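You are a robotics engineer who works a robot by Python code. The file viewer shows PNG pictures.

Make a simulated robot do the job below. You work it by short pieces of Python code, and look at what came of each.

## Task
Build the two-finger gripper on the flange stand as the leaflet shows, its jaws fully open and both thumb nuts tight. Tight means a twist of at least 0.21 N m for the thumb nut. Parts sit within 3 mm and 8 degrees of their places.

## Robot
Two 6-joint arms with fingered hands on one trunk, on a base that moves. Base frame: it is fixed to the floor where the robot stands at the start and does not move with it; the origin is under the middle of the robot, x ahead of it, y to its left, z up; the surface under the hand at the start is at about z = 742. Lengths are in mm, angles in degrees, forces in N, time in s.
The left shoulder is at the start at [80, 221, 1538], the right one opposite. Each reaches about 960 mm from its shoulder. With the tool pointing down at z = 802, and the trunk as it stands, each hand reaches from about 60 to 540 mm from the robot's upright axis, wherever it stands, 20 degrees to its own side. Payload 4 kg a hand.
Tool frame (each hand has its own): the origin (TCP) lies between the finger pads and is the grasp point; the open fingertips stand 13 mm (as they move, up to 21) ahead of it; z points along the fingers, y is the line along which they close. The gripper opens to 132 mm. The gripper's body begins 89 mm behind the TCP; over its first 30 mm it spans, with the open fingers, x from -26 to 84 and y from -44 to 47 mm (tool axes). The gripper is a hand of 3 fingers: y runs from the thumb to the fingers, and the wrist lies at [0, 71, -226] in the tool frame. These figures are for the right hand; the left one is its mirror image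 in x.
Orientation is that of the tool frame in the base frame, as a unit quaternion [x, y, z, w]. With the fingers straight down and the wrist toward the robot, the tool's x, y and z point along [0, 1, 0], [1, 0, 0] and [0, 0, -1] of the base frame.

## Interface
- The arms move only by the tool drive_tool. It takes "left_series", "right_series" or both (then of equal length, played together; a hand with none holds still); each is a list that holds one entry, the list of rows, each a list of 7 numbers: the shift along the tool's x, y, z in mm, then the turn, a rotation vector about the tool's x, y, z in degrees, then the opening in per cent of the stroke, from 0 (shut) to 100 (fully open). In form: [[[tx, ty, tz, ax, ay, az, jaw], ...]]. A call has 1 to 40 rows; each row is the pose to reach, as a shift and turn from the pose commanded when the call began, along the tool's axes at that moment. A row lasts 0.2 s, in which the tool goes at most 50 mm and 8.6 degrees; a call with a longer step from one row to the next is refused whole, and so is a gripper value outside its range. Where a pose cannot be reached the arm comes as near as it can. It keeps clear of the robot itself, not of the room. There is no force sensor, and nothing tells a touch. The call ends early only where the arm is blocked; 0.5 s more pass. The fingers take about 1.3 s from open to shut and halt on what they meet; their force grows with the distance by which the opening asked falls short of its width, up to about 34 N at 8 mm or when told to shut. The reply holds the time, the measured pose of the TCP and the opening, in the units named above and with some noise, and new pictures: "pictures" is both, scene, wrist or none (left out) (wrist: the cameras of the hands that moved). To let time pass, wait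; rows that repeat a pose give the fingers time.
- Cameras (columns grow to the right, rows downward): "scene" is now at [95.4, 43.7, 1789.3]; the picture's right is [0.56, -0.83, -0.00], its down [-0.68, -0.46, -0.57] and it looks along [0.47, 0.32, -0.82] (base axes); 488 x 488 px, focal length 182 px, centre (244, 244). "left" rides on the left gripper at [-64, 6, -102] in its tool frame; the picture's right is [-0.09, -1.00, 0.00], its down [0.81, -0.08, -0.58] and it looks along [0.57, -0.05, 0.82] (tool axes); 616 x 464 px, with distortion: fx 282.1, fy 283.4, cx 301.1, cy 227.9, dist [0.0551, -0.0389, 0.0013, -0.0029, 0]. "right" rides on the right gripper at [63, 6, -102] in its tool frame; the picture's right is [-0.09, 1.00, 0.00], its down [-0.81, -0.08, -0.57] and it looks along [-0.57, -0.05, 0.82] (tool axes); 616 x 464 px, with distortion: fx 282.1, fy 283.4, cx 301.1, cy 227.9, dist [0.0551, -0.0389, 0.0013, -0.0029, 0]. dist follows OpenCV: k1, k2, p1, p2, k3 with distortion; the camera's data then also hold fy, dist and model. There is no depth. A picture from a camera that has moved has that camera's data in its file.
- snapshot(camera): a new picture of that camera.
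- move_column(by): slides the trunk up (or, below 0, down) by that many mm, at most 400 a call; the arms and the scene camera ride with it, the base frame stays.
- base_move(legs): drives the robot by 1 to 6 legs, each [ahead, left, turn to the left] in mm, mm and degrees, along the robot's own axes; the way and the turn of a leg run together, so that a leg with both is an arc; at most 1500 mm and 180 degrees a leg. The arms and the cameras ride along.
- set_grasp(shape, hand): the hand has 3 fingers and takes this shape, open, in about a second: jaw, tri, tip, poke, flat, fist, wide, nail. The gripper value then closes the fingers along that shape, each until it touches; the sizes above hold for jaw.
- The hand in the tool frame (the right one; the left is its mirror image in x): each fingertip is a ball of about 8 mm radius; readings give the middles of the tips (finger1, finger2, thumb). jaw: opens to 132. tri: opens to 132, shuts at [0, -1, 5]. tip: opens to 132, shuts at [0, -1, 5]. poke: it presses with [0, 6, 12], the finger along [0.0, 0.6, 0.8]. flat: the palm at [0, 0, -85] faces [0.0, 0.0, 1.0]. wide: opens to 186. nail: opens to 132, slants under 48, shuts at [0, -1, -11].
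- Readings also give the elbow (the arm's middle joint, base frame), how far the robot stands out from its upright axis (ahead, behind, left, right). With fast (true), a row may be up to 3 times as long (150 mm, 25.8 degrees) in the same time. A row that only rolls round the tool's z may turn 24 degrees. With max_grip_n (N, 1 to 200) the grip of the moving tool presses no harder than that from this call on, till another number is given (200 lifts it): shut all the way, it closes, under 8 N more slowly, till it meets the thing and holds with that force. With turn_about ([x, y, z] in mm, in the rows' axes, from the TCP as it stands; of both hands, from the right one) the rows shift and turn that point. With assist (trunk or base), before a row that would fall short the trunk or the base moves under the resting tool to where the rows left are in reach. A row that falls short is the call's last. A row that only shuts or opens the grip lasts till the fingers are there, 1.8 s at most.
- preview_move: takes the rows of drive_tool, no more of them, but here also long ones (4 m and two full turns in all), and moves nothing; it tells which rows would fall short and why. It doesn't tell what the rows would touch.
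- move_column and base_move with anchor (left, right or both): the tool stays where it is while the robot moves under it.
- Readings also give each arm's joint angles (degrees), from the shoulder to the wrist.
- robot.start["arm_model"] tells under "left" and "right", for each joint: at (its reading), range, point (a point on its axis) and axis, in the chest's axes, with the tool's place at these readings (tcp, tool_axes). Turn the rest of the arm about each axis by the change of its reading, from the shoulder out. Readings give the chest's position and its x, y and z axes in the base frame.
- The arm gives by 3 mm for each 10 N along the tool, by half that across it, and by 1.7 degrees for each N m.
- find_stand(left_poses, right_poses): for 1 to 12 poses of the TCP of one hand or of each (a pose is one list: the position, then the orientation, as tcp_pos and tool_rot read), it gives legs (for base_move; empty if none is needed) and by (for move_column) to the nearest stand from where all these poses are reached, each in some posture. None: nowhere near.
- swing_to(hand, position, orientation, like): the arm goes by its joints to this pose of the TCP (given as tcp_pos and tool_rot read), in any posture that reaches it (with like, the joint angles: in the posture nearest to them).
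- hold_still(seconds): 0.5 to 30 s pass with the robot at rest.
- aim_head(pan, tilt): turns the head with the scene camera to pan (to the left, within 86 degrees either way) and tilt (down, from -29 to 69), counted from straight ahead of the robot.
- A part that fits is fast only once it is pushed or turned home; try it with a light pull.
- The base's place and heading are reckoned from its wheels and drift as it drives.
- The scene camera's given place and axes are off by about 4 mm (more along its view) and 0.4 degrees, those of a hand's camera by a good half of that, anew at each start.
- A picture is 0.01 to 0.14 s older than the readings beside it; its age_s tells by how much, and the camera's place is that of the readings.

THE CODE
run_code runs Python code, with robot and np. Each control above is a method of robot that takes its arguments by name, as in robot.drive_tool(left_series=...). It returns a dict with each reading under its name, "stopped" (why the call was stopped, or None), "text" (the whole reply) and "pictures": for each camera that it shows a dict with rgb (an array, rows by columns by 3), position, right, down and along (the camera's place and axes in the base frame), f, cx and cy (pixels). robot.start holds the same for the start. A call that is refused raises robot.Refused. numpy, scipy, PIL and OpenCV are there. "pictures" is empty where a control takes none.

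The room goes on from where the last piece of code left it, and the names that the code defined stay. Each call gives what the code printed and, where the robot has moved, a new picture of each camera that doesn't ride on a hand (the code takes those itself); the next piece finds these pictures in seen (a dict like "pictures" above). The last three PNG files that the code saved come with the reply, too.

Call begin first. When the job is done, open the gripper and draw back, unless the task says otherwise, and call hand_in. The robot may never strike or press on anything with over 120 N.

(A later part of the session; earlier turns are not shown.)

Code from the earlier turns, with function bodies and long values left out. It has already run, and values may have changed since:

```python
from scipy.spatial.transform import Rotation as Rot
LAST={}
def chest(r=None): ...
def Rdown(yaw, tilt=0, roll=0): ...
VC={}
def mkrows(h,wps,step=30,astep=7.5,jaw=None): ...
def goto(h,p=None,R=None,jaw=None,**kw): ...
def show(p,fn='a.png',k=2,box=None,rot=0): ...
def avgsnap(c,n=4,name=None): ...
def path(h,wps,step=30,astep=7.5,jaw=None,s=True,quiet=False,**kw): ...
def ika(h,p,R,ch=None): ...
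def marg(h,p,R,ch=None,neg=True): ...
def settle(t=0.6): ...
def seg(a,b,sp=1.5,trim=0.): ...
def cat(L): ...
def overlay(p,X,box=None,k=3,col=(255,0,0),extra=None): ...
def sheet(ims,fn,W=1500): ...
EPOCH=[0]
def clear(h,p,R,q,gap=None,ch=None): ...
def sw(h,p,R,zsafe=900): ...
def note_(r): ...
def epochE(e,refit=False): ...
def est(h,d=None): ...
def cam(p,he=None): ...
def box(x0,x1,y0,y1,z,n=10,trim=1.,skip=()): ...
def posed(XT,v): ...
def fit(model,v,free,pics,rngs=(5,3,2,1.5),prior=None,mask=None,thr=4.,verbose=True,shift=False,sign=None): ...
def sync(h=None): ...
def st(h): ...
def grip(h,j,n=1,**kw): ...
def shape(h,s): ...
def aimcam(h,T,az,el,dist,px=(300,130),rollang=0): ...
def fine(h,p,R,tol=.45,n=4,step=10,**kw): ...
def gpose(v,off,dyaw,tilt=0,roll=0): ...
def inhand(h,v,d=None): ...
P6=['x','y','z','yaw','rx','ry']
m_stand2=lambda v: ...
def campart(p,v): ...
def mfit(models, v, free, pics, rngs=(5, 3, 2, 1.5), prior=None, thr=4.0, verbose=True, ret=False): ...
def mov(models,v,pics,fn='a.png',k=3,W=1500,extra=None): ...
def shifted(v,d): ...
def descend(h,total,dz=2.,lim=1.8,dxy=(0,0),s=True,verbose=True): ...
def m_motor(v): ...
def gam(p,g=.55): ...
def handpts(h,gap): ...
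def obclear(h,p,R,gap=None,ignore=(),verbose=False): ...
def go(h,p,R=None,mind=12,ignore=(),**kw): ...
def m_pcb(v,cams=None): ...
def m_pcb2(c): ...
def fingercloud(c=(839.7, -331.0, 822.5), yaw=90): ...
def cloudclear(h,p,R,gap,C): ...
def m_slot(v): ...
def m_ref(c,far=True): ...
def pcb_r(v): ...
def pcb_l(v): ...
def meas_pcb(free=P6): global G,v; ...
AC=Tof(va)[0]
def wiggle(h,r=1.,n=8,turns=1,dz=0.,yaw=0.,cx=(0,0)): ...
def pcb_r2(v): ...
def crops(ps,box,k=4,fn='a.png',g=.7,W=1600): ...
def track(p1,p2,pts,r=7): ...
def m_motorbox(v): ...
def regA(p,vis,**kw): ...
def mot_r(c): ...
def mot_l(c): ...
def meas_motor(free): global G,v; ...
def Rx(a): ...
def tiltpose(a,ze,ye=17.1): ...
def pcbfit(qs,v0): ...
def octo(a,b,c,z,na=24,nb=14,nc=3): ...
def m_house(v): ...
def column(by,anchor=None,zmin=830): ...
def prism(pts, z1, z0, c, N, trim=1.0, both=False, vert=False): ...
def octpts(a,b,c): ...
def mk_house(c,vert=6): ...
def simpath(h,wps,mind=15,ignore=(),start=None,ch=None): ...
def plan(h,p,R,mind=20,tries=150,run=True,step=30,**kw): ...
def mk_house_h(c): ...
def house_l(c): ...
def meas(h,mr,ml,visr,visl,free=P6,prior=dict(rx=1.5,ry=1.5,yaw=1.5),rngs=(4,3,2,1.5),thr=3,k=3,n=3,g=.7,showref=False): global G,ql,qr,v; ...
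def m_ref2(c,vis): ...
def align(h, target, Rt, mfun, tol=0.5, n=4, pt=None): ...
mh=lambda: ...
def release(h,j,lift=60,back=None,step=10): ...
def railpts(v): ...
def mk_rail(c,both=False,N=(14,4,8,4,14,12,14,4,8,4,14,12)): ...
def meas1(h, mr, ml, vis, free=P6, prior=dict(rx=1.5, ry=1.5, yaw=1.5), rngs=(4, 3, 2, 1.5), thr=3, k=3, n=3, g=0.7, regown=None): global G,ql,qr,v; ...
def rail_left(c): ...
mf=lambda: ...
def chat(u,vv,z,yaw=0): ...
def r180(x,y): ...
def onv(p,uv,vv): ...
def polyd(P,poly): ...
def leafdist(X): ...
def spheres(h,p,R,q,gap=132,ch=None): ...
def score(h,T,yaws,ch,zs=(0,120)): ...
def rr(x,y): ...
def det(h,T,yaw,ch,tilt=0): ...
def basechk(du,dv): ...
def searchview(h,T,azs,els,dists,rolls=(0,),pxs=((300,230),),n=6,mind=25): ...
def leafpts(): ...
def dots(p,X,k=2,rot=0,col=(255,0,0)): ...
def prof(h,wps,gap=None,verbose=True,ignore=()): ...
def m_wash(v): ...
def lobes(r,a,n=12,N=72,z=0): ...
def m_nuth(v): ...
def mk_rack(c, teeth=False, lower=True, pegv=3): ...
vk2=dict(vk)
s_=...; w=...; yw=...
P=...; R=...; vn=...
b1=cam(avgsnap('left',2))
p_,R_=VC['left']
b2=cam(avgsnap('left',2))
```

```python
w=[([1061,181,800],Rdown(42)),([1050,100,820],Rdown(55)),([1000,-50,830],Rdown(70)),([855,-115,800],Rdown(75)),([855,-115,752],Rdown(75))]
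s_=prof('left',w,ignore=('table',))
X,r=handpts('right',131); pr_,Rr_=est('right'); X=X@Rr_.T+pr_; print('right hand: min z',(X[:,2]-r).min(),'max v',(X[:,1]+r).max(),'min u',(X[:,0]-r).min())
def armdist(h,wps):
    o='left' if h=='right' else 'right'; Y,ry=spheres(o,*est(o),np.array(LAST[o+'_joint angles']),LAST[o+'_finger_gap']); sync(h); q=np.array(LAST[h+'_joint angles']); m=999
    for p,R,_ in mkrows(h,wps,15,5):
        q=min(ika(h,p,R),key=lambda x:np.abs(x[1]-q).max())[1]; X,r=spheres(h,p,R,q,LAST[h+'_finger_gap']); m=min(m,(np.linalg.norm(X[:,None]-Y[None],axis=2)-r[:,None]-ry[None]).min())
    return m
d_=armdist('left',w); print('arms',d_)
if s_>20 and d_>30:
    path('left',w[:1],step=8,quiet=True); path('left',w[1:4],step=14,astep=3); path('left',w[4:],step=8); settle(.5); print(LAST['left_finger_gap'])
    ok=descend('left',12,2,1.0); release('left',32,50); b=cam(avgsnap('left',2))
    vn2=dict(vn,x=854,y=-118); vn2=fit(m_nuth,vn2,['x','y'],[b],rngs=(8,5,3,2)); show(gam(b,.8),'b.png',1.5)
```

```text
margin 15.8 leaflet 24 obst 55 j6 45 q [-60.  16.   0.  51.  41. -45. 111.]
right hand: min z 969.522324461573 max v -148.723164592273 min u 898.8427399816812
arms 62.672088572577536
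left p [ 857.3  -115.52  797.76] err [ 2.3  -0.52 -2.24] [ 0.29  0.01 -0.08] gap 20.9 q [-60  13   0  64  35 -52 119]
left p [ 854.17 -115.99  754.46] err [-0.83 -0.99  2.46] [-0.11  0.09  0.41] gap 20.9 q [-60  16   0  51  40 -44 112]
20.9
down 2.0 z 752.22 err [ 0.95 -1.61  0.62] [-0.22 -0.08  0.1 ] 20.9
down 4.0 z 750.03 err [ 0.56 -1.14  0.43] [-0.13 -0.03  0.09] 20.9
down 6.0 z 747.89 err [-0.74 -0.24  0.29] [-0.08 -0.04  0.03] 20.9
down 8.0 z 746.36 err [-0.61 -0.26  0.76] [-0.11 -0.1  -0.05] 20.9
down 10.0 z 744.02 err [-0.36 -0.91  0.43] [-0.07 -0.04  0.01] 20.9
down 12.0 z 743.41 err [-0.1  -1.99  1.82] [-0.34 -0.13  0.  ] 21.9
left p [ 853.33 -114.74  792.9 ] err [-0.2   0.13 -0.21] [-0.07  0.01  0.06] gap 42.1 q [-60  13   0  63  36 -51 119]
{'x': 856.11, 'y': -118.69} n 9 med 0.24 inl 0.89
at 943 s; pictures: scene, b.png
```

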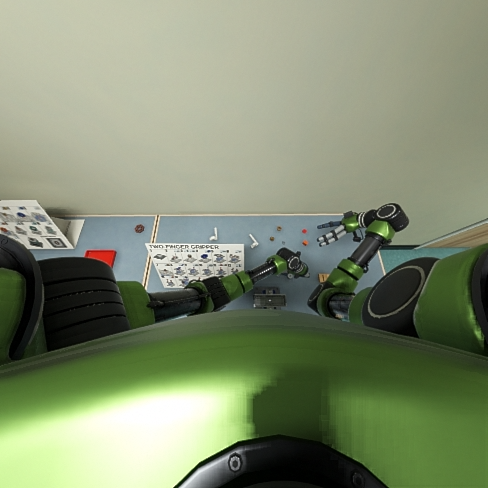

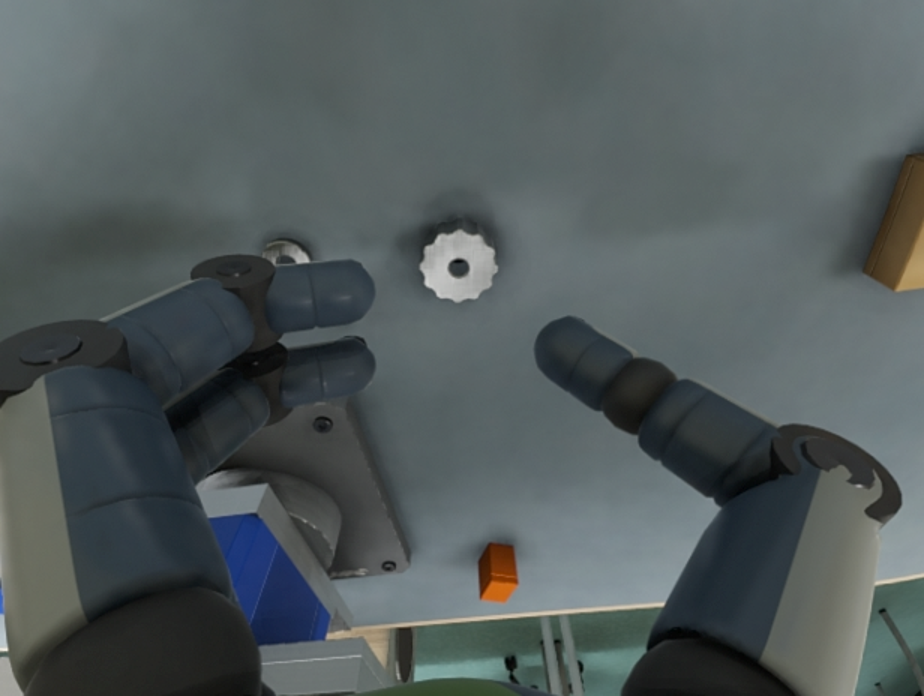

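```python
cp,cR=chest()
for yaw in (8.5,98.5,278.5):
  for z in (1420,1440,1460,1480,1500,1540,1560,1580):
    ch=(np.array([cp[0],cp[1],z]),cR); out=[]
    for dz in (0,40,80):
        P=np.array([1069.5,307.2,767+dz]); R=Rdown(yaw); m,q=marg('left',P,R,ch)
        out.append((round(m),None if q is None else round(clear('left',P,R,q,35,ch))))
    print(yaw,z,out)
```

```text
8.5 1420 [(-6, -13), (-13, -1), (-20, 9)]
8.5 1440 [(-2, 0), (-10, 11), (-17, 22)]
8.5 1460 [(2, 15), (-6, 24), (-13, 33)]
8.5 1480 [(7, 30), (-2, 33), (-10, 33)]
8.5 1500 [(13, 33), (2, 33), (-6, 33)]
8.5 1540 [(-99, None), (13, 33), (2, 33)]
8.5 1560 [(-99, None), (-99, None), (7, 33)]
8.5 1580 [(-99, None), (-99, None), (13, 33)]
98.5 1420 [(30, -37), (24, -16), (19, 7)]
98.5 1440 [(32, -32), (27, -10), (22, 15)]
98.5 1460 [(35, -27), (30, -4), (24, 23)]
98.5 1480 [(38, -20), (32, 2), (27, 29)]
98.5 1500 [(41, -13), (35, 9), (30, 35)]
98.5 1540 [(46, 4), (41, 23), (35, 48)]
98.5 1560 [(36, 14), (44, 31), (38, 54)]
98.5 1580 [(19, 31), (46, 37), (41, 59)]
278.5 1420 [(15, -36), (10, -14), (4, 10)]
278.5 1440 [(18, -28), (12, -6), (7, 17)]
278.5 1460 [(21, -18), (15, 3), (10, 25)]
278.5 1480 [(24, -9), (18, 12), (12, 34)]
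278.5 1500 [(28, 2), (21, 21), (15, 36)]
278.5 1540 [(35, 25), (28, 37), (21, 36)]
278.5 1560 [(15, 35), (32, 45), (24, 36)]
278.5 1580 [(-99, None), (35, 46), (28, 36)]
at 943 s; pictures: none, as the robot has not moved
```

```python
go('left',[850,-60,860],Rdown(75)); shape('left','jaw'); grip('left',45)
column(1556-chest()[0][2]); epochE(EPOCH[0],True)
for P,yw in (([830,20,1020],100),([830,20,1020],200),([830,20,1020],240),([850,100,1080],120),([850,100,1080],220),([1070,300,1060],250),([1070,300,1060],220)): print(P,yw,marg('left',P,Rdown(yw)))
```

```text
left p [849.36 -58.93 861.52] err [-0.64  1.07  1.52] [-0.17  0.1  -0.12] gap 42.1 q [-57   2   0  88  32 -65 124]
chest [ 572.32  118.71 1555.6 ] [-808.0, 32.0] epoch 12
left p [848.62 -58.2  921.35] err [0. 0. 0.] [-0.  0.  0.] gap 59.1 q [-57   2   0  89  32 -65 125]
right p [ 976.85 -192.07 1087.23] err [0. 0. 0.] [-0. -0.  0.] gap 131.0 q [  39    3    0  106   35 -105 -157]
epoch 12 5 [ 569.84  120.05 1555.57]
[830, 20, 1020] 100 (np.float64(16.62209442996169), array([-55.61, -11.57,   0.  , 118.71,  16.45, -70.38, 155.38]))
[830, 20, 1020] 200 (np.float64(10.922242253202313), array([ -71.33,   -2.32,    0.  ,  109.74,  -41.34, -104.08, -100.22]))
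[830, 20, 1020] 240 (np.float64(-12.15775401872969), array([ -68.84,    4.48,    0.  ,  102.04,  -38.67, -127.16,  -69.36]))
[850, 100, 1080] 120 (np.float64(4.157537764854737), array([-46.58, -18.27,   0.  , 134.54,   8.89, -77.1 , 167.84]))
[850, 100, 1080] 220 (np.float64(-3.7659938240900743), array([ -62.41,   -5.97,    0.  ,  123.89,  -45.51, -118.77,  -99.99]))
[1070, 300, 1060] 250 (np.float64(11.010157859823877), array([ -14.55,    6.51,    0.  ,  106.2 ,  -41.06, -103.99, -108.85]))
[1070, 300, 1060] 220 (np.float64(27.73064862470048), array([ -12.61,    1.51,    0.  ,  112.17,  -30.62,  -87.27, -133.12]))
at 949 s; pictures: scene
```

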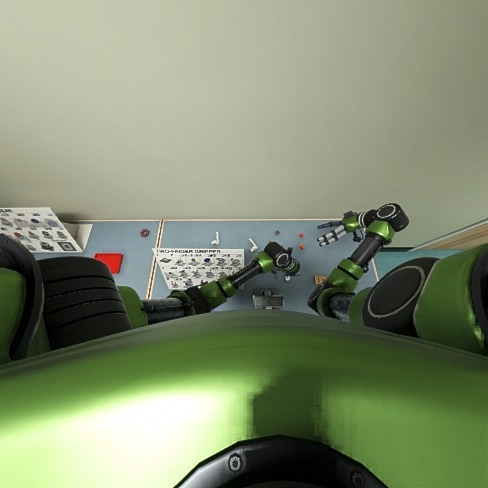

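```python
w=[([880,0,1080],Rdown(100)),([1000,220,1110],Rdown(130))]
s_=prof('left',w); d_=armdist('left',w); print(d_)
assert s_>15 and d_>25
path('left',w)
sw('left',[1000,220,1110],Rdown(205),zsafe=1030)
w=[([1075,300,1080],Rdown(220)),([1085,300,950],Rdown(255)),([1075,307,850],Rdown(278.5)),([1069.5,307,764],Rdown(278.5))]
s_=prof('left',w,ignore=('table',))
if s_>22:
    path('left',w[:3],step=20); settle(.6); b=cam(avgsnap('left',3)); show(gam(b,.8),'b.png',1.5)
```

```text
margin 17.9 leaflet 69 obst 106 j6 66 q [-12.  -5.   0. 128.  24. -90. 149.]
83.0484631653901
left p [ 996.87  220.   1109.6 ] err [-3.13  0.   -0.4 ] [-0.29 -0.05 -0.3 ] gap 59.1 q [-12  -6   0 129  24 -90 149]
swing clearance 74 1092
left p [1000.19  220.11 1109.59] err [ 0.19  0.11 -0.41] [-0.03 -0.03  0.08] gap 59.1 q [ -28   -4    0  127  -31  -96 -138]
margin 18.6 leaflet 31 obst 303 j6 71 q [-13.  28.   0.  21. -39. -71. -48.]
left p [1074.13  306.03  851.68] err [-0.87 -0.97  1.68] [ 0.03  0.01 -0.22] gap 59.1 q [-13  13   0  63 -37 -92 -64]
at 963 s; pictures: scene, b.png
```

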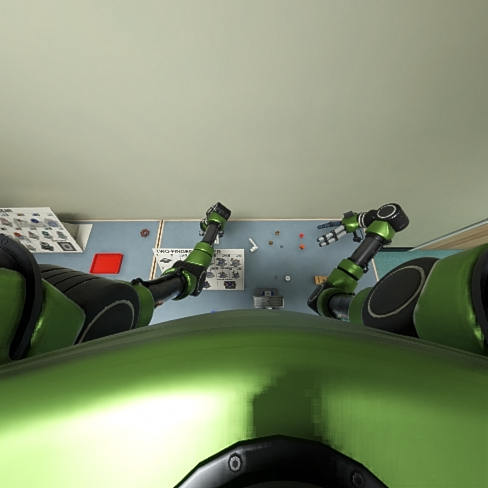

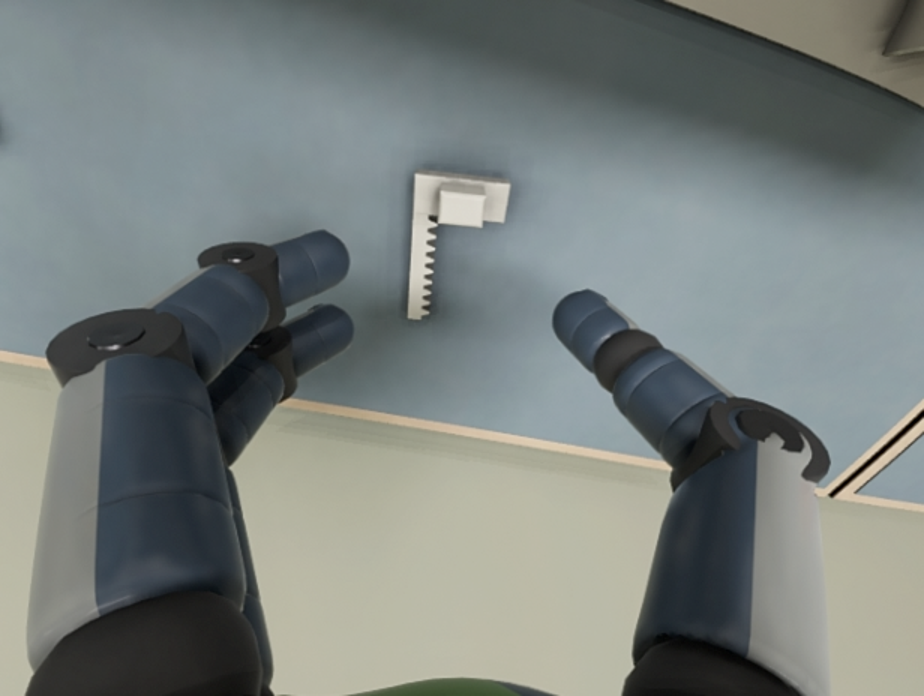

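```python
grip('left',26); Rk=[b]
go('left',[1066,307,800],Rdown(278.5)); settle(.6); Rk.append(cam(avgsnap('left',3)))
M=[mk_rack(campart(p,vk2),True) for p in Rk]; vk2=mfit(M,vk2,['x','y','z','yaw'],Rk,rngs=(4,3,2,1.5),thr=3); mov(M,vk2,Rk,k=3)
P,R=gpose(vk2,[0,-1,16.3],270)
goto('left',P+[0,0,14],R,step=8,quiet=True); fine('left',P,R,n=3)
b=cam(avgsnap('left',2)); crops([b],(180,130,440,380),k=4,fn='b.png',g=.8)
```

```text
left p [1066.    307.9   799.16] err [ 0.    0.9  -0.84] [0.14 0.27 0.29] gap 34.2 q [-13  17   0  48 -37 -84 -57]
{'x': 1069.59, 'y': 309.19, 'z': 751.84, 'yaw': 7.58} [(122, 0.23, 0.84), (125, 0.26, 0.82)]
left at [1068.69  308.51  767.78] err [-1.04  0.31 -0.35] [-0.39  0.04 -0.45] tries 3
at 971 s; pictures: scene, a.png, b.png
```

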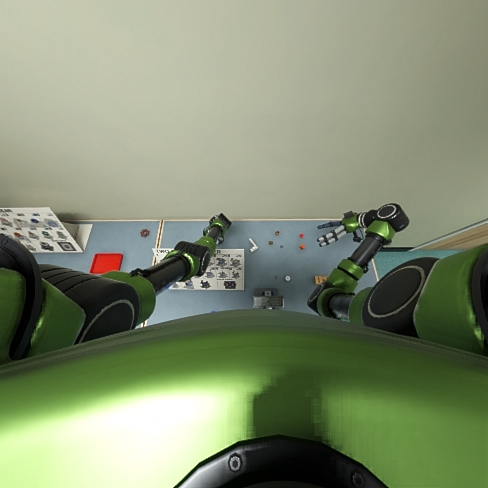

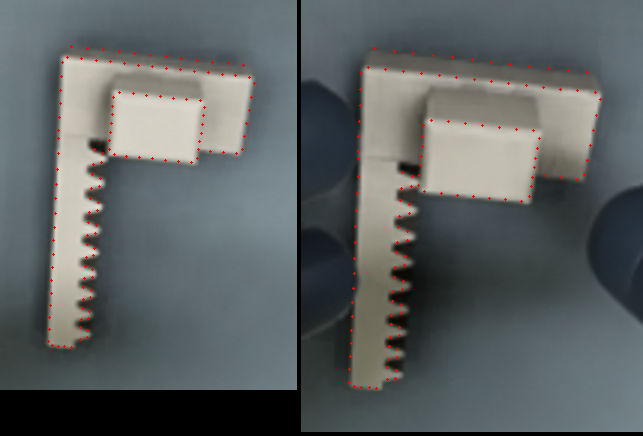

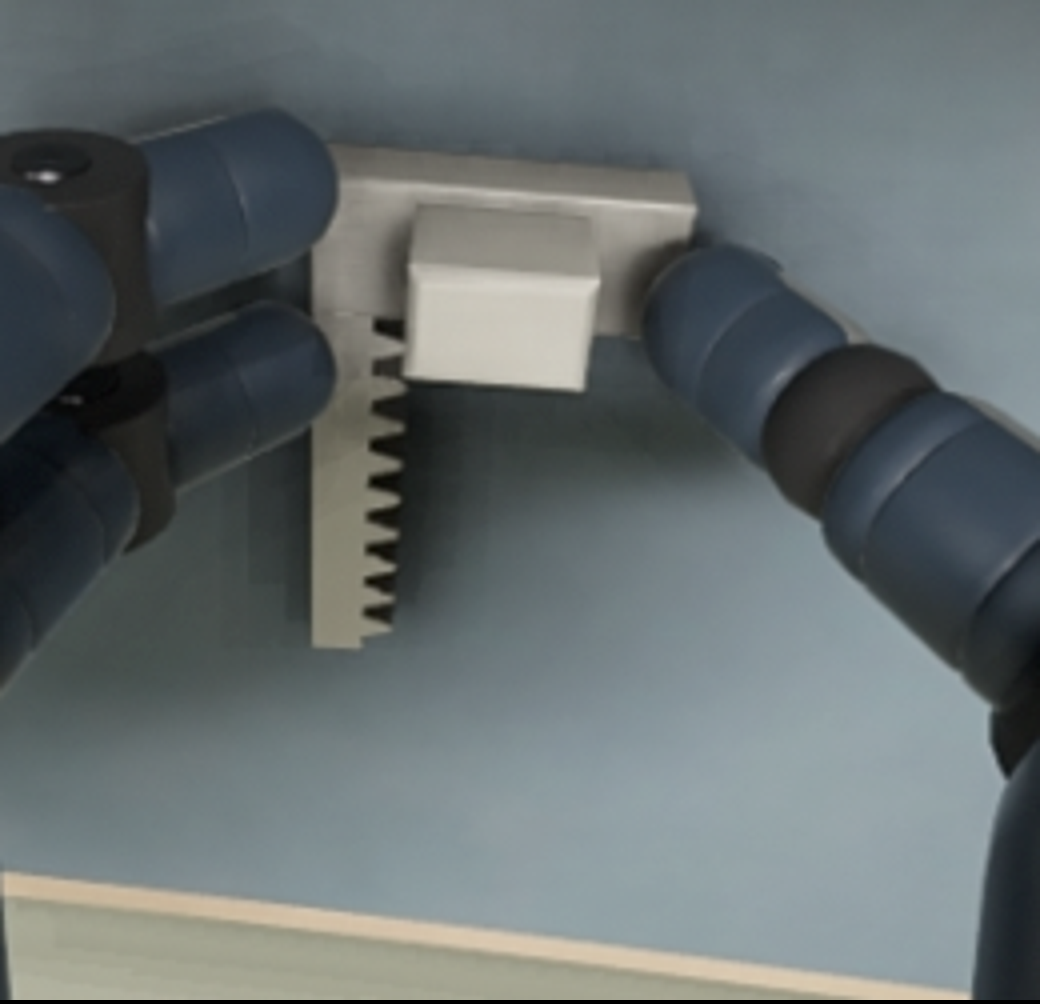

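```python
print(grip('left',0,max_grip_n=12)); settle(.6); st('left')
b1=cam(avgsnap('left',2))
p_,R_=VC['left']; goto('left',p_+[0,0,10],R_,s=False,step=5); settle(1.0); print(LAST['left_finger_gap'],LAST['left_fingertips'])
b2=cam(avgsnap('left',3)); v=shifted(vk2,[0,0,9.7])
def mk_rack_h(c,side=1):
    # edges that the holding hand's camera sees from the block's back
    def m(v):
        bx,by,px,py,ph,L,H,bw,bz=[v[k] for k in ('bx','by','px','py','ph','L','H','bw','bz')]
        o=[box(-px,px,-py,py,ph,7,2.),seg([-bx,-4,0],[-bx,by,0],-10,1.2),seg([-bx,-4,-H],[-bx,by,-H],-10,1.2),seg([-bx,by,0],[-bx,by,-H],-3,1.2),seg([30,-by,bz],[L,-by,bz],-12,1.2),seg([L,-by,bz],[L,-by+bw,bz],-4,1.2)]
        for i in range(4,9):
            x=v['t0']+i*v['tp']; y=-by+bw
            for s_ in (1,-1): o.append(seg([x+s_*v['tw'],y,bz],[x+s_*v['tt'],y+v['th'],bz],-2,1.2))
        return cat(o)
    return m
M=[mk_rack_h(None)]; v=mfit(M,v,P6,[b2],rngs=(5,3,2,1.5),prior=dict(z=1.5,rx=3,ry=3),thr=3); G=inhand('left',v); print(G[0])
sheet(crops([b1],(180,130,440,330),k=3,fn=None,g=.8)+[overlay(gam(b2,.8),posed(M[0](v),v)[0],k=5)],'a.png',1600)
```

```text
(14.7, array([[-11.8,  14.7,   5. ],
       [ 12. ,  16.1,   4.7],
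       [ -0.1, -14.8,   4.1]]))
left p [1069.21  308.33  767.69] err [-0.52  0.13 -0.45] [-0.44 -0.09 -0.42] gap 16.4 q [-13  23   0  32 -38 -74 -52]
left p [1069.13  308.45  778.22] err [-0.6   0.25  0.08] [-0.38  0.02 -0.38] gap 15.0 q [-13  20   0  38 -38 -78 -55]
14.6 [[-11.6, 11.5, 4.1], [12.2, 16.3, 4.7], [0.4, -14.4, 3.5]]
{'x': 1069.48, 'y': 310.23, 'z': 762.61, 'yaw': 8.25, 'rx': -2.71, 'ry': 1.52} [(72, 0.29, 0.64)]
[-0.01 -2.1  16.  ]
at 975 s; pictures: scene, a.png
```

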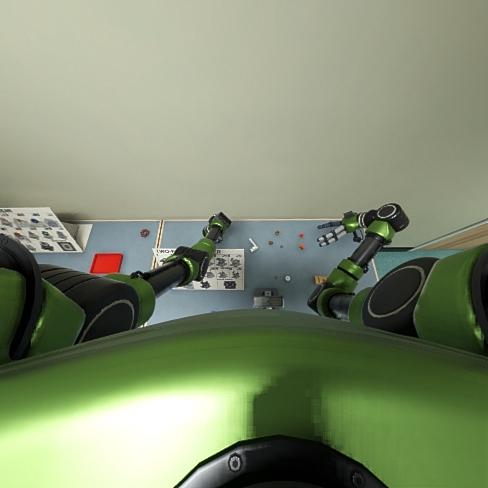

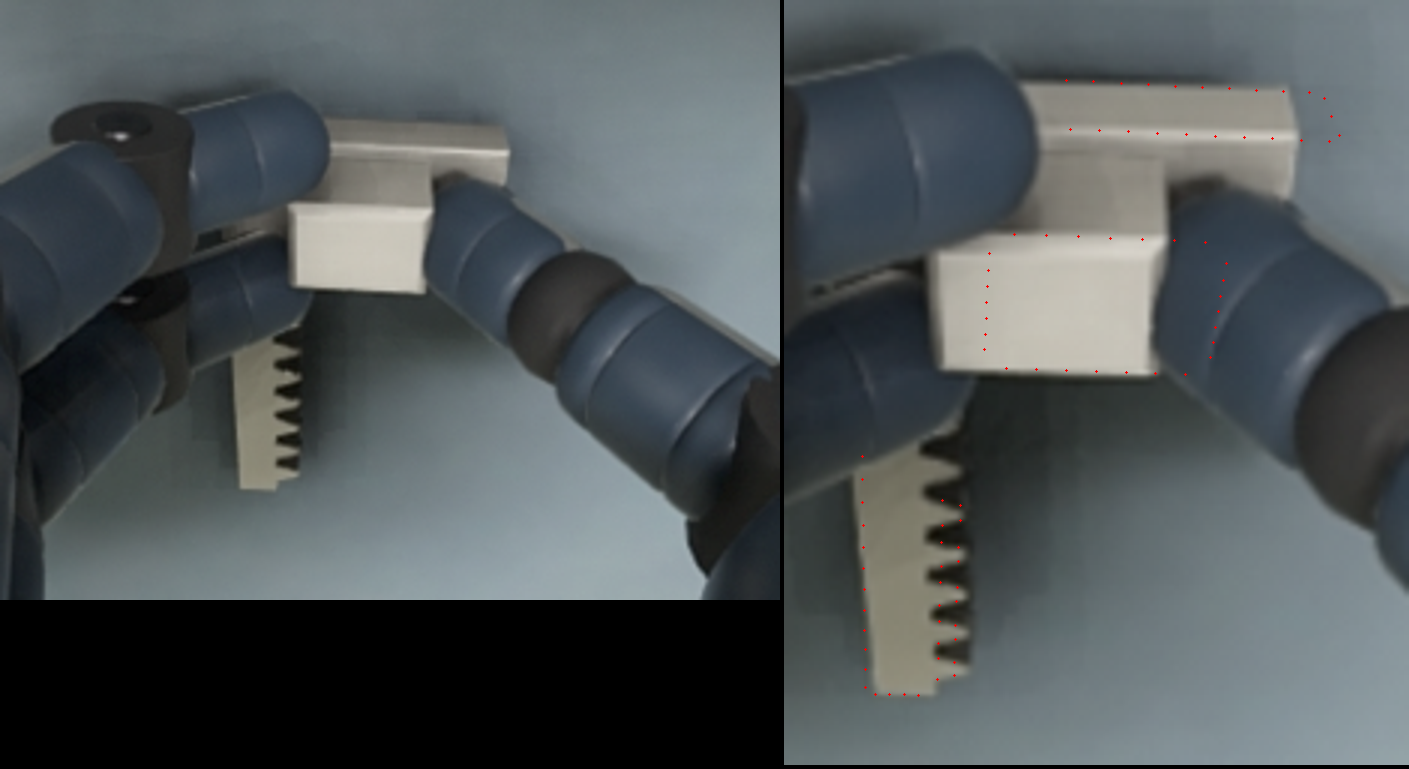

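```python
settle(2); print(LAST['left_finger_gap'],LAST['left_fingertips']); b3=cam(avgsnap('left',3))
v=shifted(vk2,[0.5,-3.5,9.7]); v['yaw']+=4
v=mfit(M,v,P6,[b3],rngs=(6,4,3,2,1.5),prior=dict(z=1.5,rx=3,ry=3),thr=3); G=inhand('left',v); print(G[0],Rot.from_matrix(G[1]).as_euler('xyz',degrees=True))
sheet([overlay(gam(q,.8),posed(M[0](v),v)[0],k=5) for q in (b2,b3)],'a.png',1600)
```

```text
13.9 [[-11.6, 11.5, 4.1], [12.2, 16.3, 4.7], [0.4, -14.4, 3.5]]
{'x': 1070.69, 'y': 306.81, 'z': 761.73, 'yaw': 12.52, 'rx': 2.23, 'ry': -0.24} [(80, 0.23, 0.84)]
[ 0.8   1.45 16.93] [-177.37    0.31   -5.39]
at 977 s; pictures: scene, a.png
```

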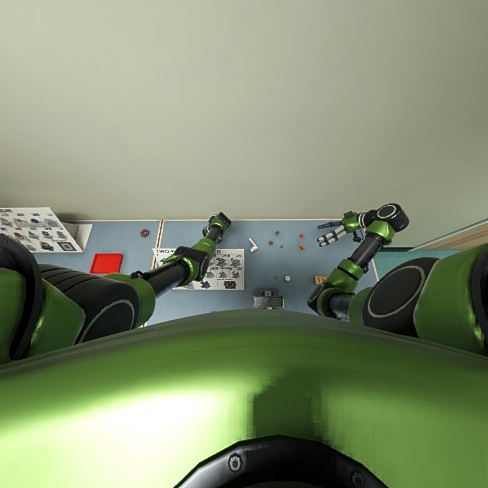

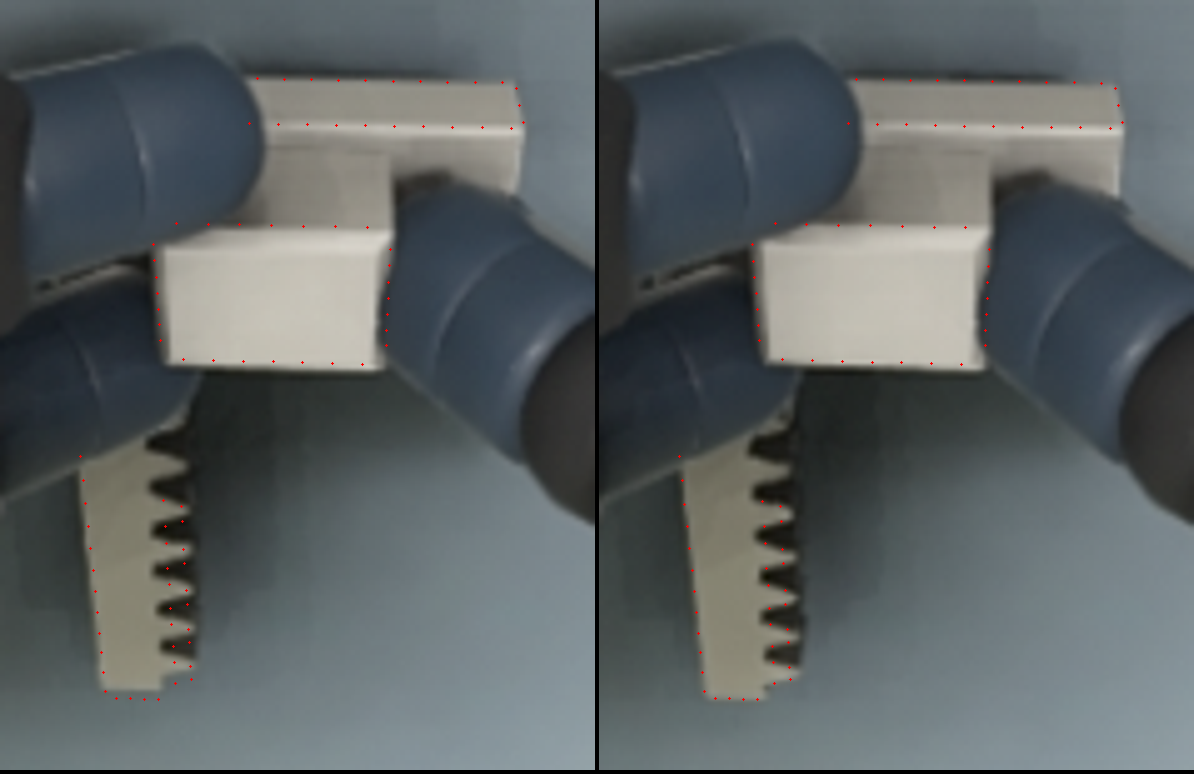

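```python
ok=descend('left',11,2,1.0,s=False); release('left',30,32); b=cam(avgsnap('left',3))
vk2['yaw']+=3; vk2['y']-=2; M=[mk_rack(campart(b,vk2),True)]; vk2=mfit(M,vk2,['x','y','yaw'],[b],rngs=(8,5,3,2,1.5),thr=3); mov(M,vk2,[b],k=3)
cp,cR=chest()
for z in (1490,1500,1510,1520):
    ch=(np.array([cp[0],cp[1],z]),cR); out=[]
    for dz,dy in ((-2,0),(20,0),(35,0),(35,-30),(35,-60),(35,-90),(100,-60),(100,-90)):
        P=np.array([vk2['x'],vk2['y'],767+dz]); R=Rdown(vk2['yaw']+dy); m,q=marg('left',P,R,ch)
        out.append((round(m),None if q is None else round(clear('left',P,R,q,30,ch))))
    print(z,out)
```

```text
down 2.0 z 775.35 err [-0.85  0.09 -0.78] [-0.45 -0.   -0.46] 13.9
down 4.0 z 773.81 err [-0.97  0.26 -0.33] [-0.4   0.03 -0.41] 14.0
down 6.0 z 772.2 err [-0.77  0.24  0.07] [-0.4   0.   -0.42] 14.0
down 8.0 z 770.4 err [-0.59  0.12  0.26] [-0.41  0.03 -0.39] 13.5
down 10.0 z 768.19 err [-0.27  0.13  0.05] [-0.42 -0.05 -0.45] 13.4
down 11.0 z 767.38 err [-0.59  0.17  0.24] [-0.41  0.01 -0.32] 13.4
left p [1068.23  308.82  798.86] err [-1.5   0.62 -0.28] [-0.35  0.03 -0.48] gap 40.6 q [-13  17   0  48 -37 -82 -59]
{'x': 1069.69, 'y': 307.09, 'yaw': 13.17} [(124, 0.18, 0.81)]
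1490 [(11, 34), (5, 34), (2, 34), (1, 35), (7, 32), (18, 15), (-5, 48), (8, 28)]
1500 [(14, 34), (8, 34), (4, 34), (3, 35), (9, 38), (20, 20), (-3, 48), (10, 28)]
1510 [(18, 34), (10, 34), (6, 34), (6, 35), (11, 43), (21, 25), (-1, 48), (11, 28)]
1520 [(-99, None), (13, 34), (9, 34), (8, 35), (13, 49), (23, 30), (0, 48), (13, 28)]
at 989 s; pictures: scene, a.png
```

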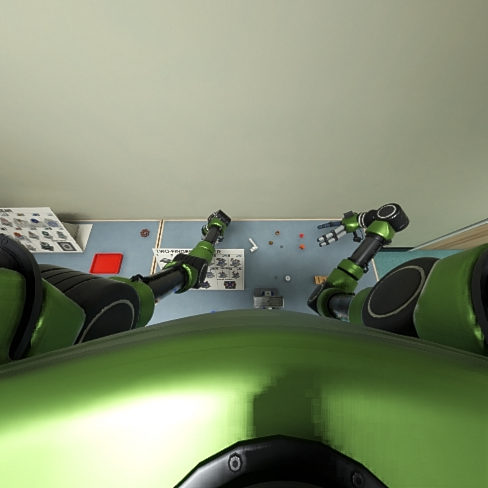

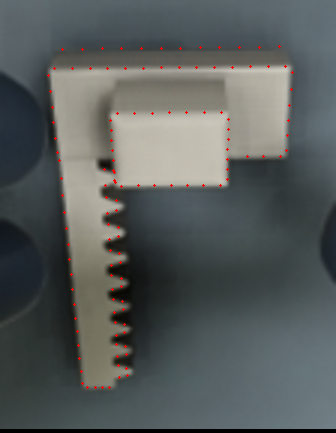

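```python
yw=vk2['yaw']
w=[([1069,307,846],Rdown(280)),([1069,307,846],Rdown(325)),([1069.7,307,846],Rdown(yw))]
s_=prof('left',w)
assert s_>16
path('left',w,step=12,astep=6); grip('left',23)
column(-47); epochE(EPOCH[0],True); settle(.4)
b=cam(avgsnap('left',3)); show(gam(b,.8),'b.png',1.5)
print(prof('left',[([1069.7,307,765],Rdown(yw))],ignore=('table',)))
```

```text
margin 5.7 leaflet 33 obst 54 j6 85 q [  -2.   23.    0.   47.   10. -108.   15.]
left p [1070.38  306.52  845.24] err [ 0.68 -0.48 -0.76] [ 0.05 -0.    0.08] gap 40.6 q [  -2   22    0   48   10 -109   15]
chest [ 573.81  119.16 1508.2 ] [-761.0, 79.0] epoch 13
left p [1071.17  306.37  799.28] err [0. 0. 0.] [-0.  0.  0.] gap 29.4 q [  -2   22    0   48   10 -109   15]
right p [ 976.98 -191.58 1041.14] err [0. 0. 0.] [-0. -0.  0.] gap 131.0 q [  40    3    0  106   35 -105 -157]
epoch 13 6 [ 569.99  119.9  1509.18]
Traceback (most recent call last):
  File "code160", line 6, in <module>
    column(-47); epochE(EPOCH[0],True); settle(.4)
                                        ~~~~~~^^^^
  File "code19", line 2, in settle
    def settle(t=0.6): note_(robot.hold_still(seconds=t))
                             ~~~~~~~~~~~~~~~~^^^^^^^^^^^
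Refused: 0.4 is not a number from 0.5 to 30
at 997 s; pictures: scene
```

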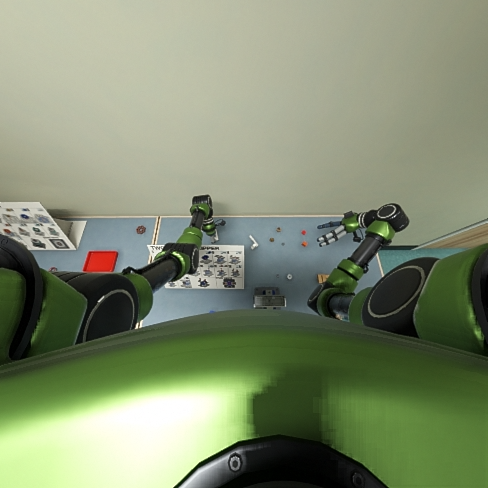

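```python
def settle(t=0.6): note_(robot.hold_still(seconds=max(.5,t)))
settle(.5); b=cam(avgsnap('left',3))
M=[mk_rack(campart(b,vk2),False)]; vk2=mfit(M,vk2,['x','y','z','yaw'],[b],rngs=(5,3,2,1.5),prior=dict(z=.7),thr=3); mov(M,vk2,[b],k=3)
P,R=gpose(vk2,[0.5,0,16.0],0)
s_=prof('left',[(P-[0,0,1.5],R)],ignore=('table',))
if s_>15:
    goto('left',P+[0,0,14],R,step=8,quiet=True); fine('left',P,R,n=3)
    b=cam(avgsnap('left',2)); crops([b],(130,130,440,380),k=4,fn='b.png',g=.8)
```

```text
{'x': 1070.77, 'y': 306.48, 'z': 751.85, 'yaw': 13.36} [(89, 0.25, 0.85)]
margin 9.6 leaflet 33 obst 309 j6 98 q [ -2.  29.   0.  30.  10. -98.  13.]
left at [1071.48  306.09  767.92] err [ 0.23 -0.5   0.07] [ 0.16 -0.33 -0.19] tries 3
at 1002 s; pictures: scene, a.png, b.png
```

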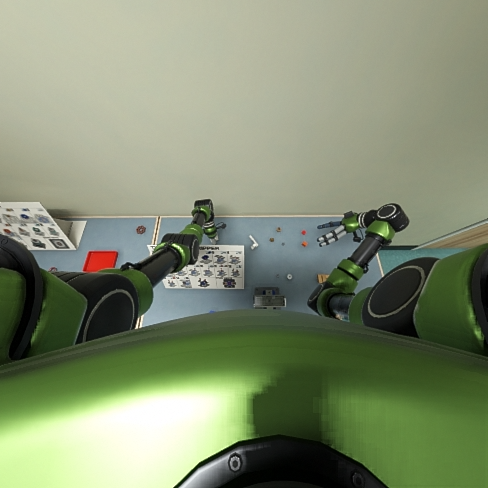

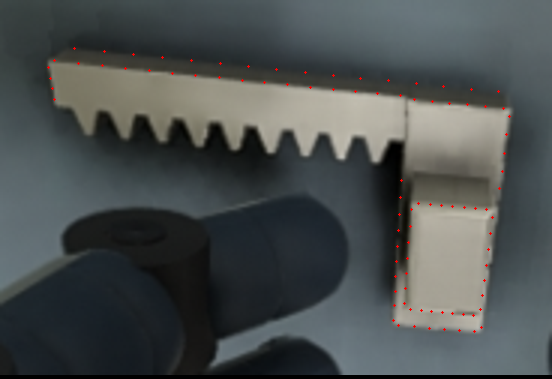

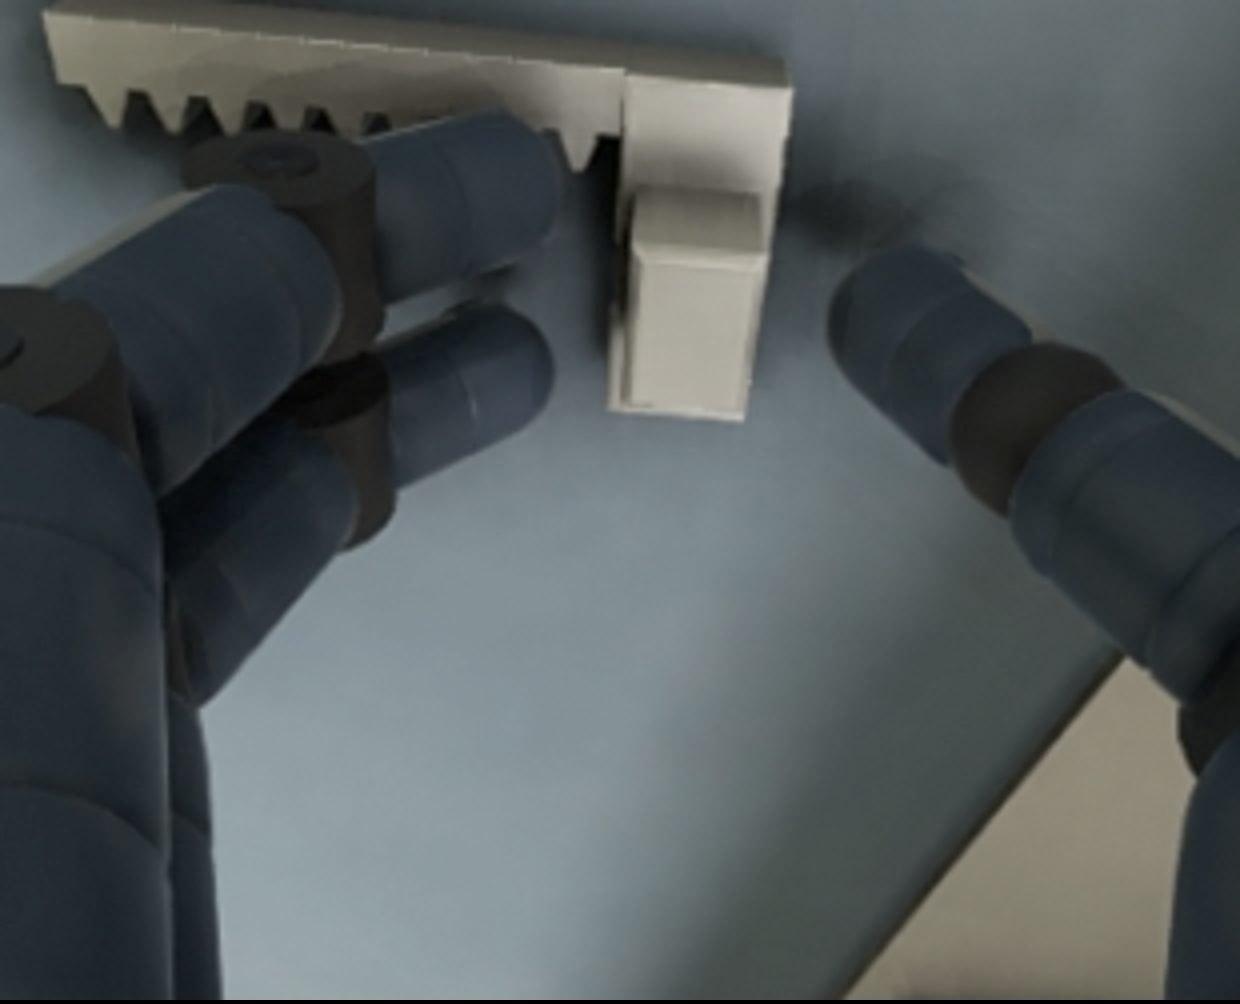

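```python
print(grip('left',0,max_grip_n=10)); settle(.6); st('left')
b1=cam(avgsnap('left',2))
p_,R_=VC['left']; goto('left',p_+[0,0,10],R_,s=False,step=5); settle(.6); print(LAST['left_finger_gap'],LAST['left_fingertips'])
def mk_rack_s(c=None):
    # edges seen from the bar's side, the peg pinched along the bar
    def m(v):
        bx,by,px,py,ph,L,H,bw,bz=[v[k] for k in ('bx','by','px','py','ph','L','H','bw','bz')]
        o=[box(-px,px,-py,py,ph,6,2.),seg([-bx,-by,0],[bx,-by,0],-6,1.2),seg([-bx,-by,0],[-bx,-8,0],-6,1.2),seg([bx,-by,bz],[L,-by,bz],-16,1.2),seg([-bx,-by,-H],[L,-by,-H],-16,1.2),seg([L,-by,bz],[L,-by+bw,bz],-4,1.2),seg([-bx,by,0],[bx,by,0],-5,1.5)]
        for i in range(6,9):
            x=v['t0']+i*v['tp']; y=-by+bw
            for s_ in (1,-1): o.append(seg([x+s_*v['tw'],y,bz],[x+s_*v['tt'],y+v['th'],bz],-2,1.2))
        return cat(o)
    return m
M=[mk_rack_s()]; v=shifted(vk2,[0,0,10]); out=[]
for i in range(2):
    b2=cam(avgsnap('left',3)); v=mfit(M,v,P6,[b2],rngs=(6,4,3,2,1.5),prior=dict(z=1.5,rx=3,ry=3),thr=3); G=inhand('left',v); print(G[0],Rot.from_matrix(G[1]).as_euler('xyz',degrees=True)); out.append(overlay(gam(b2,.8),posed(M[0](v),v)[0],k=4))
    if i==0: settle(3); print(LAST['left_finger_gap'],LAST['left_fingertips'])
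sheet(out,'a.png',1900)
```

```text
(9.6, array([[-12.3,  13.6,   5.5],
       [ 12.3,  13. ,   5.6],
       [  0.2, -14. ,   3.6]]))
left p [1070.18  306.1   767.21] err [-1.08 -0.49 -0.64] [ 0.16 -0.23 -0.19] gap 9.7 q [  -2   27    0   35   10 -100   14]
left p [1070.75  305.76  777.98] err [-0.51 -0.84  0.12] [ 0.08 -0.38 -0.16] gap 10.2 q [  -2   25    0   40   10 -103   14]
10.2 [[-12.3, 13.6, 5.5], [12.3, 13.0, 5.6], [0.1, -13.6, 3.9]]
{'x': 1069.65, 'y': 306.43, 'z': 762.45, 'yaw': 14.03, 'rx': -1.02, 'ry': 1.59} [(87, 0.28, 0.78)]
[ 0.8  -0.62 15.64] [178.97  -1.89  89.15]
10.2 [[-12.3, 13.6, 5.5], [12.1, 11.2, 4.4], [-0.1, -14.0, 4.9]]
{'x': 1069.66, 'y': 306.51, 'z': 762.71, 'yaw': 14.66, 'rx': -0.23, 'ry': 1.67} [(88, 0.3, 0.78)]
[ 0.9  -0.65 15.34] [179.76  -1.96  88.52]
at 1008 s; pictures: scene, a.png
```

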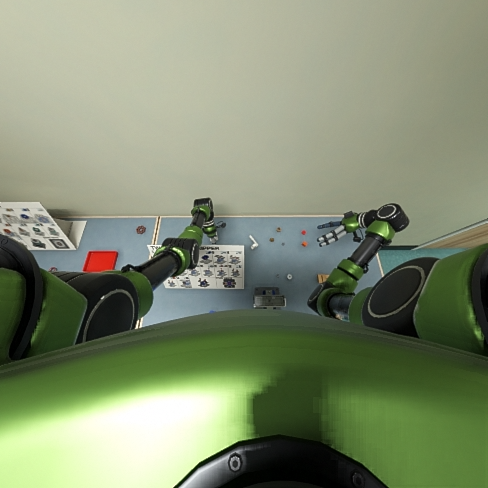

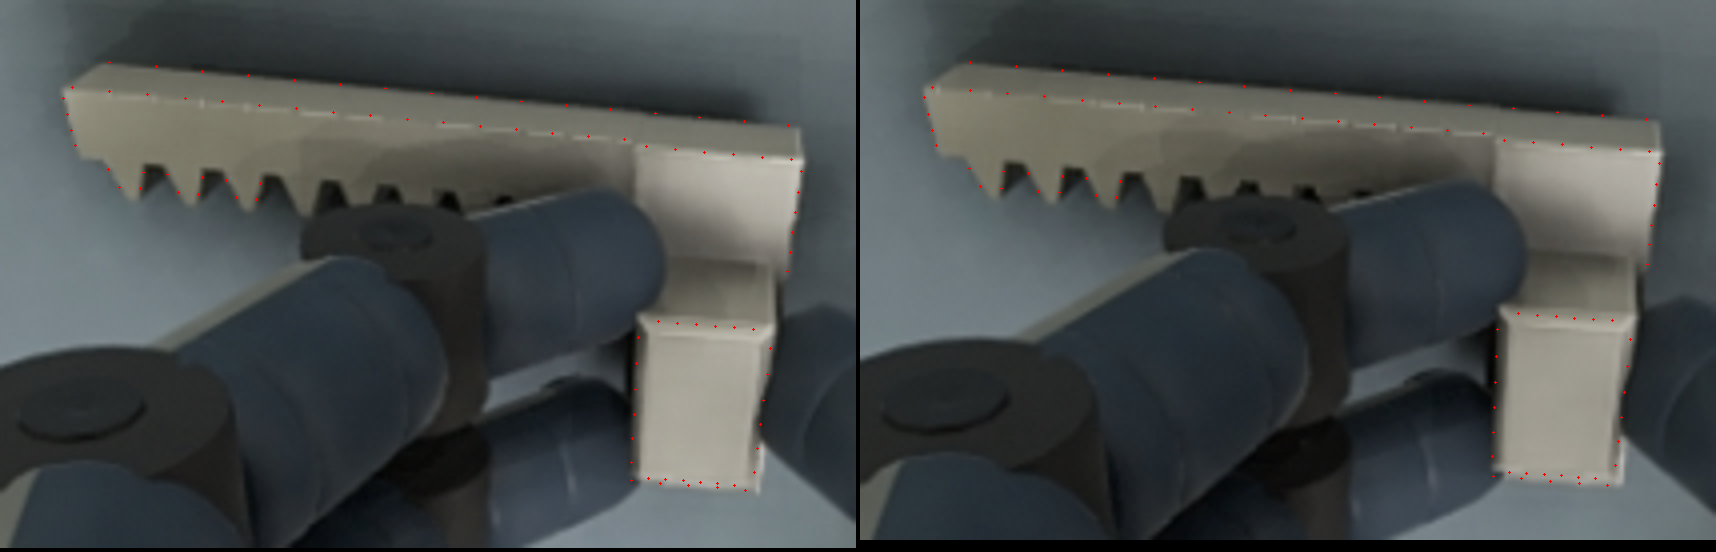

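```python
for i in range(3):
    settle(3); b2=cam(avgsnap('left',3)); v=mfit(M,v,P6,[b2],rngs=(3,2,1.5),prior=dict(z=1.5,rx=3,ry=3),thr=3,verbose=False); G=inhand('left',v); print(G[0],Rot.from_matrix(G[1]).as_euler('xyz',degrees=True),LAST['left_finger_gap'],LAST['left_fingertips'])
overlay(gam(b2,.8),posed(M[0](v),v)[0],k=4).save('a.png')
```

```text
[ 0.85 -0.67 15.22] [179.77  -2.05  88.47] 10.2 [[-12.3, 13.6, 5.5], [12.1, 11.2, 4.4], [-0.1, -14.0, 4.9]]
[ 0.84 -0.66 15.22] [179.79  -2.06  88.47] 10.2 [[-12.3, 13.6, 5.5], [12.1, 11.2, 4.4], [-0.1, -14.0, 4.9]]
[ 0.75 -0.7  15.19] [179.54  -2.    88.8 ] 10.2 [[-11.6, 11.9, 5.5], [12.1, 11.2, 4.4], [-0.1, -14.0, 4.9]]
at 1017 s; pictures: scene, a.png
```

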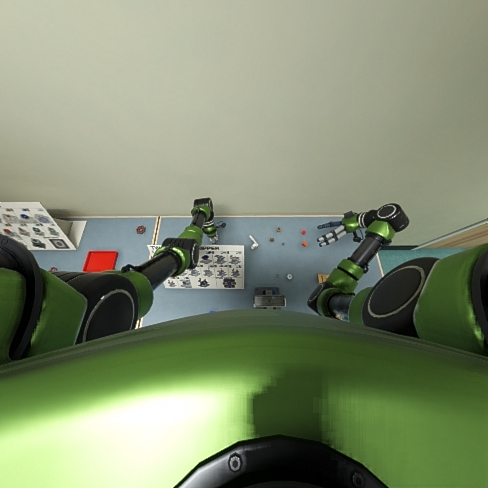

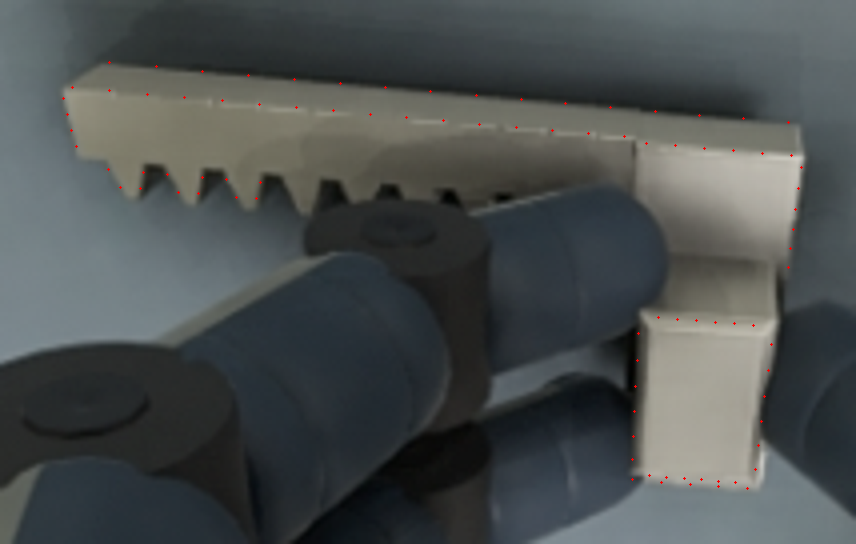

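```python
far={'rack1':((1029,73,767),(217,)),'pinion':((1064,-37,757),(150,180,210)),'wash1':((1044,-96,740),(150,180,210)),'bush':((1131,-72,742),(150,180,210)),'cap':((1109,-222,742),(150,180,210)),'pad2':((1038,-215,757),(120,150,180,210))}
Pl,Rl=aimcam('left',AC+[0,0,68],105,14,230,(300,330)); Pr,Rr=aimcam('right',AC+[0,0,68],205,28,240,(300,170))
for bu,bv in ((400,0),(440,0),(440,50),(480,0),(480,50)):
    row={}
    for n,(T,yws) in far.items():
        zz=[z for z in range(1580,1240,-10) if max((lambda m,q,R:(m if q is not None and clear('right',np.array(T,float),R,q,40,chat(bu,bv,z))>15 else -9))(*marg('right',T,Rdown(y),chat(bu,bv,z)),Rdown(y)) for y in yws)>18]
        row[n]=zz[0] if zz else None
    print(bu,bv,row)
    for z in (1420,1500,1580):
        ch=chat(bu,bv,z)
        print('   ',z,'Lobs',marg('left',Pl,Rl,ch)[1].round(),'Robs',marg('right',Pr,Rr,ch)[1].round(),'R',[round(marg('right',AC+[0,0,110],Rdown(y),ch)[0]) for y in (90,135,180,225,270)],'L',[round(marg('left',AC+[0,0,110],Rdown(y),ch)[0]) for y in (90,135,180,225,270)])
```

```text
400 0 {'rack1': None, 'pinion': 1440, 'wash1': 1460, 'bush': 1350, 'cap': 1400, 'pad2': 1490}
    1420 Lobs [  -8.  -40.    0.  126.    5.  -43. -155.] Robs [ -91.  -30.    0.  131.  -53. -118.  -30.] R [-21, 3, 26, -7, 26] L [24, -2, 23, 5, -20]
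    1500 Lobs [  -8.  -37.    0.  111.    6.  -31. -156.] Robs [ -91.  -30.    0.  117.  -48. -109.  -19.] R [-10, 14, 38, -6, 38] L [37, -1, 35, 15, -9]
    1580 Lobs [  -8.  -31.    0.   93.    9.  -19. -160.] Robs [ -91.  -27.    0.  101.  -46. -101.   -9.] R [2, 24, 53, -6, 53] L [50, 0, 50, 26, 3]
440 0 {'rack1': None, 'pinion': 1480, 'wash1': 1500, 'bush': 1410, 'cap': 1450, 'pad2': 1530}
    1420 Lobs [ -12.  -46.    0.  128.    1.  -38. -149.] Robs [-103.  -29.    0.  130.  -50. -127.  -21.] R [-24, 0, 23, -2, 22] L [20, -7, 20, 1, -23]
    1500 Lobs [ -12.  -42.    0.  113.    1.  -27. -149.] Robs [-103.  -29.    0.  117.  -44. -118.  -10.] R [-13, 10, 35, -1, 34] L [33, -6, 33, 12, -11]
    1580 Lobs [ -12.  -36.    0.   95.    1.  -16. -150.] Robs [-103.  -26.    0.  101.  -40. -109.   -1.] R [0, 20, 46, 0, 49] L [47, -6, 47, 22, 1]
440 50 {'rack1': 1500, 'pinion': 1500, 'wash1': 1510, 'bush': 1420, 'cap': 1450, 'pad2': 1530}
    1420 Lobs [ -39.  -43.    0.  127.  -24.  -46. -111.] Robs [-108.  -38.    0.  134.  -46. -128.  -14.] R [-22, 3, 18, -4, 18] L [24, 1, 26, -1, -25]
    1500 Lobs [ -39.  -39.    0.  112.  -30.  -36. -103.] Robs [-108.  -36.    0.  120.  -41. -119.   -3.] R [-10, 14, 30, -3, 31] L [36, 3, 38, 9, -13]
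    1580 Lobs [-39. -33.   0.  94. -42. -27. -90.] Robs [ 72. -66.   0. 105.  95. -35. 104.] R [2, 24, 44, -2, 45] L [51, 5, 44, 19, 0]
480 0 {'rack1': None, 'pinion': 1520, 'wash1': 1530, 'bush': 1450, 'cap': 1490, 'pad2': 1560}
    1420 Lobs [ -22.  -53.    0.  129.  -11.  -34. -132.] Robs [-114.  -27.    0.  129.  -47. -136.  -13.] R [-27, -4, 21, 6, 18] L [16, 2, 18, -3, -26]
    1500 Lobs [ -22.  -47.    0.  114.  -16.  -24. -127.] Robs [-114.  -27.    0.  116.  -39. -126.   -1.] R [-15, 6, 33, 9, 31] L [29, 5, 31, 8, -14]
    1580 Lobs [ -23.  -40.    0.   96.  -27.  -15. -114.] Robs [ 66. -70.   0. 100. 114. -34.  86.] R [-2, 16, 38, 13, 45] L [42, 7, 41, 18, -2]
480 50 {'rack1': 1540, 'pinion': 1530, 'wash1': 1540, 'bush': 1470, 'cap': 1490, 'pad2': 1570}
    1420 Lobs [-57. -47.   0. 128. -37. -53. -89.] Robs [ 59. -89.   0. 133.  96. -25. 114.] R [-25, -1, 15, -2, 15] L [20, 9, 23, -6, -28]
    1500 Lobs [-57. -43.   0. 113. -43. -45. -80.] Robs [ 58. -78.   0. 119. 102. -26. 107.] R [-13, 9, 28, -1, 28] L [33, 13, 34, 5, -15]
    1580 Lobs [-57. -36.   0.  95. -52. -37. -67.] Robs [ 58. -67.   0. 104. 113. -27.  95.] R [-1, 20, 41, 0, 40] L [46, 17, 36, 15, -3]
at 1017 s; pictures: none, as the robot has not moved
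```

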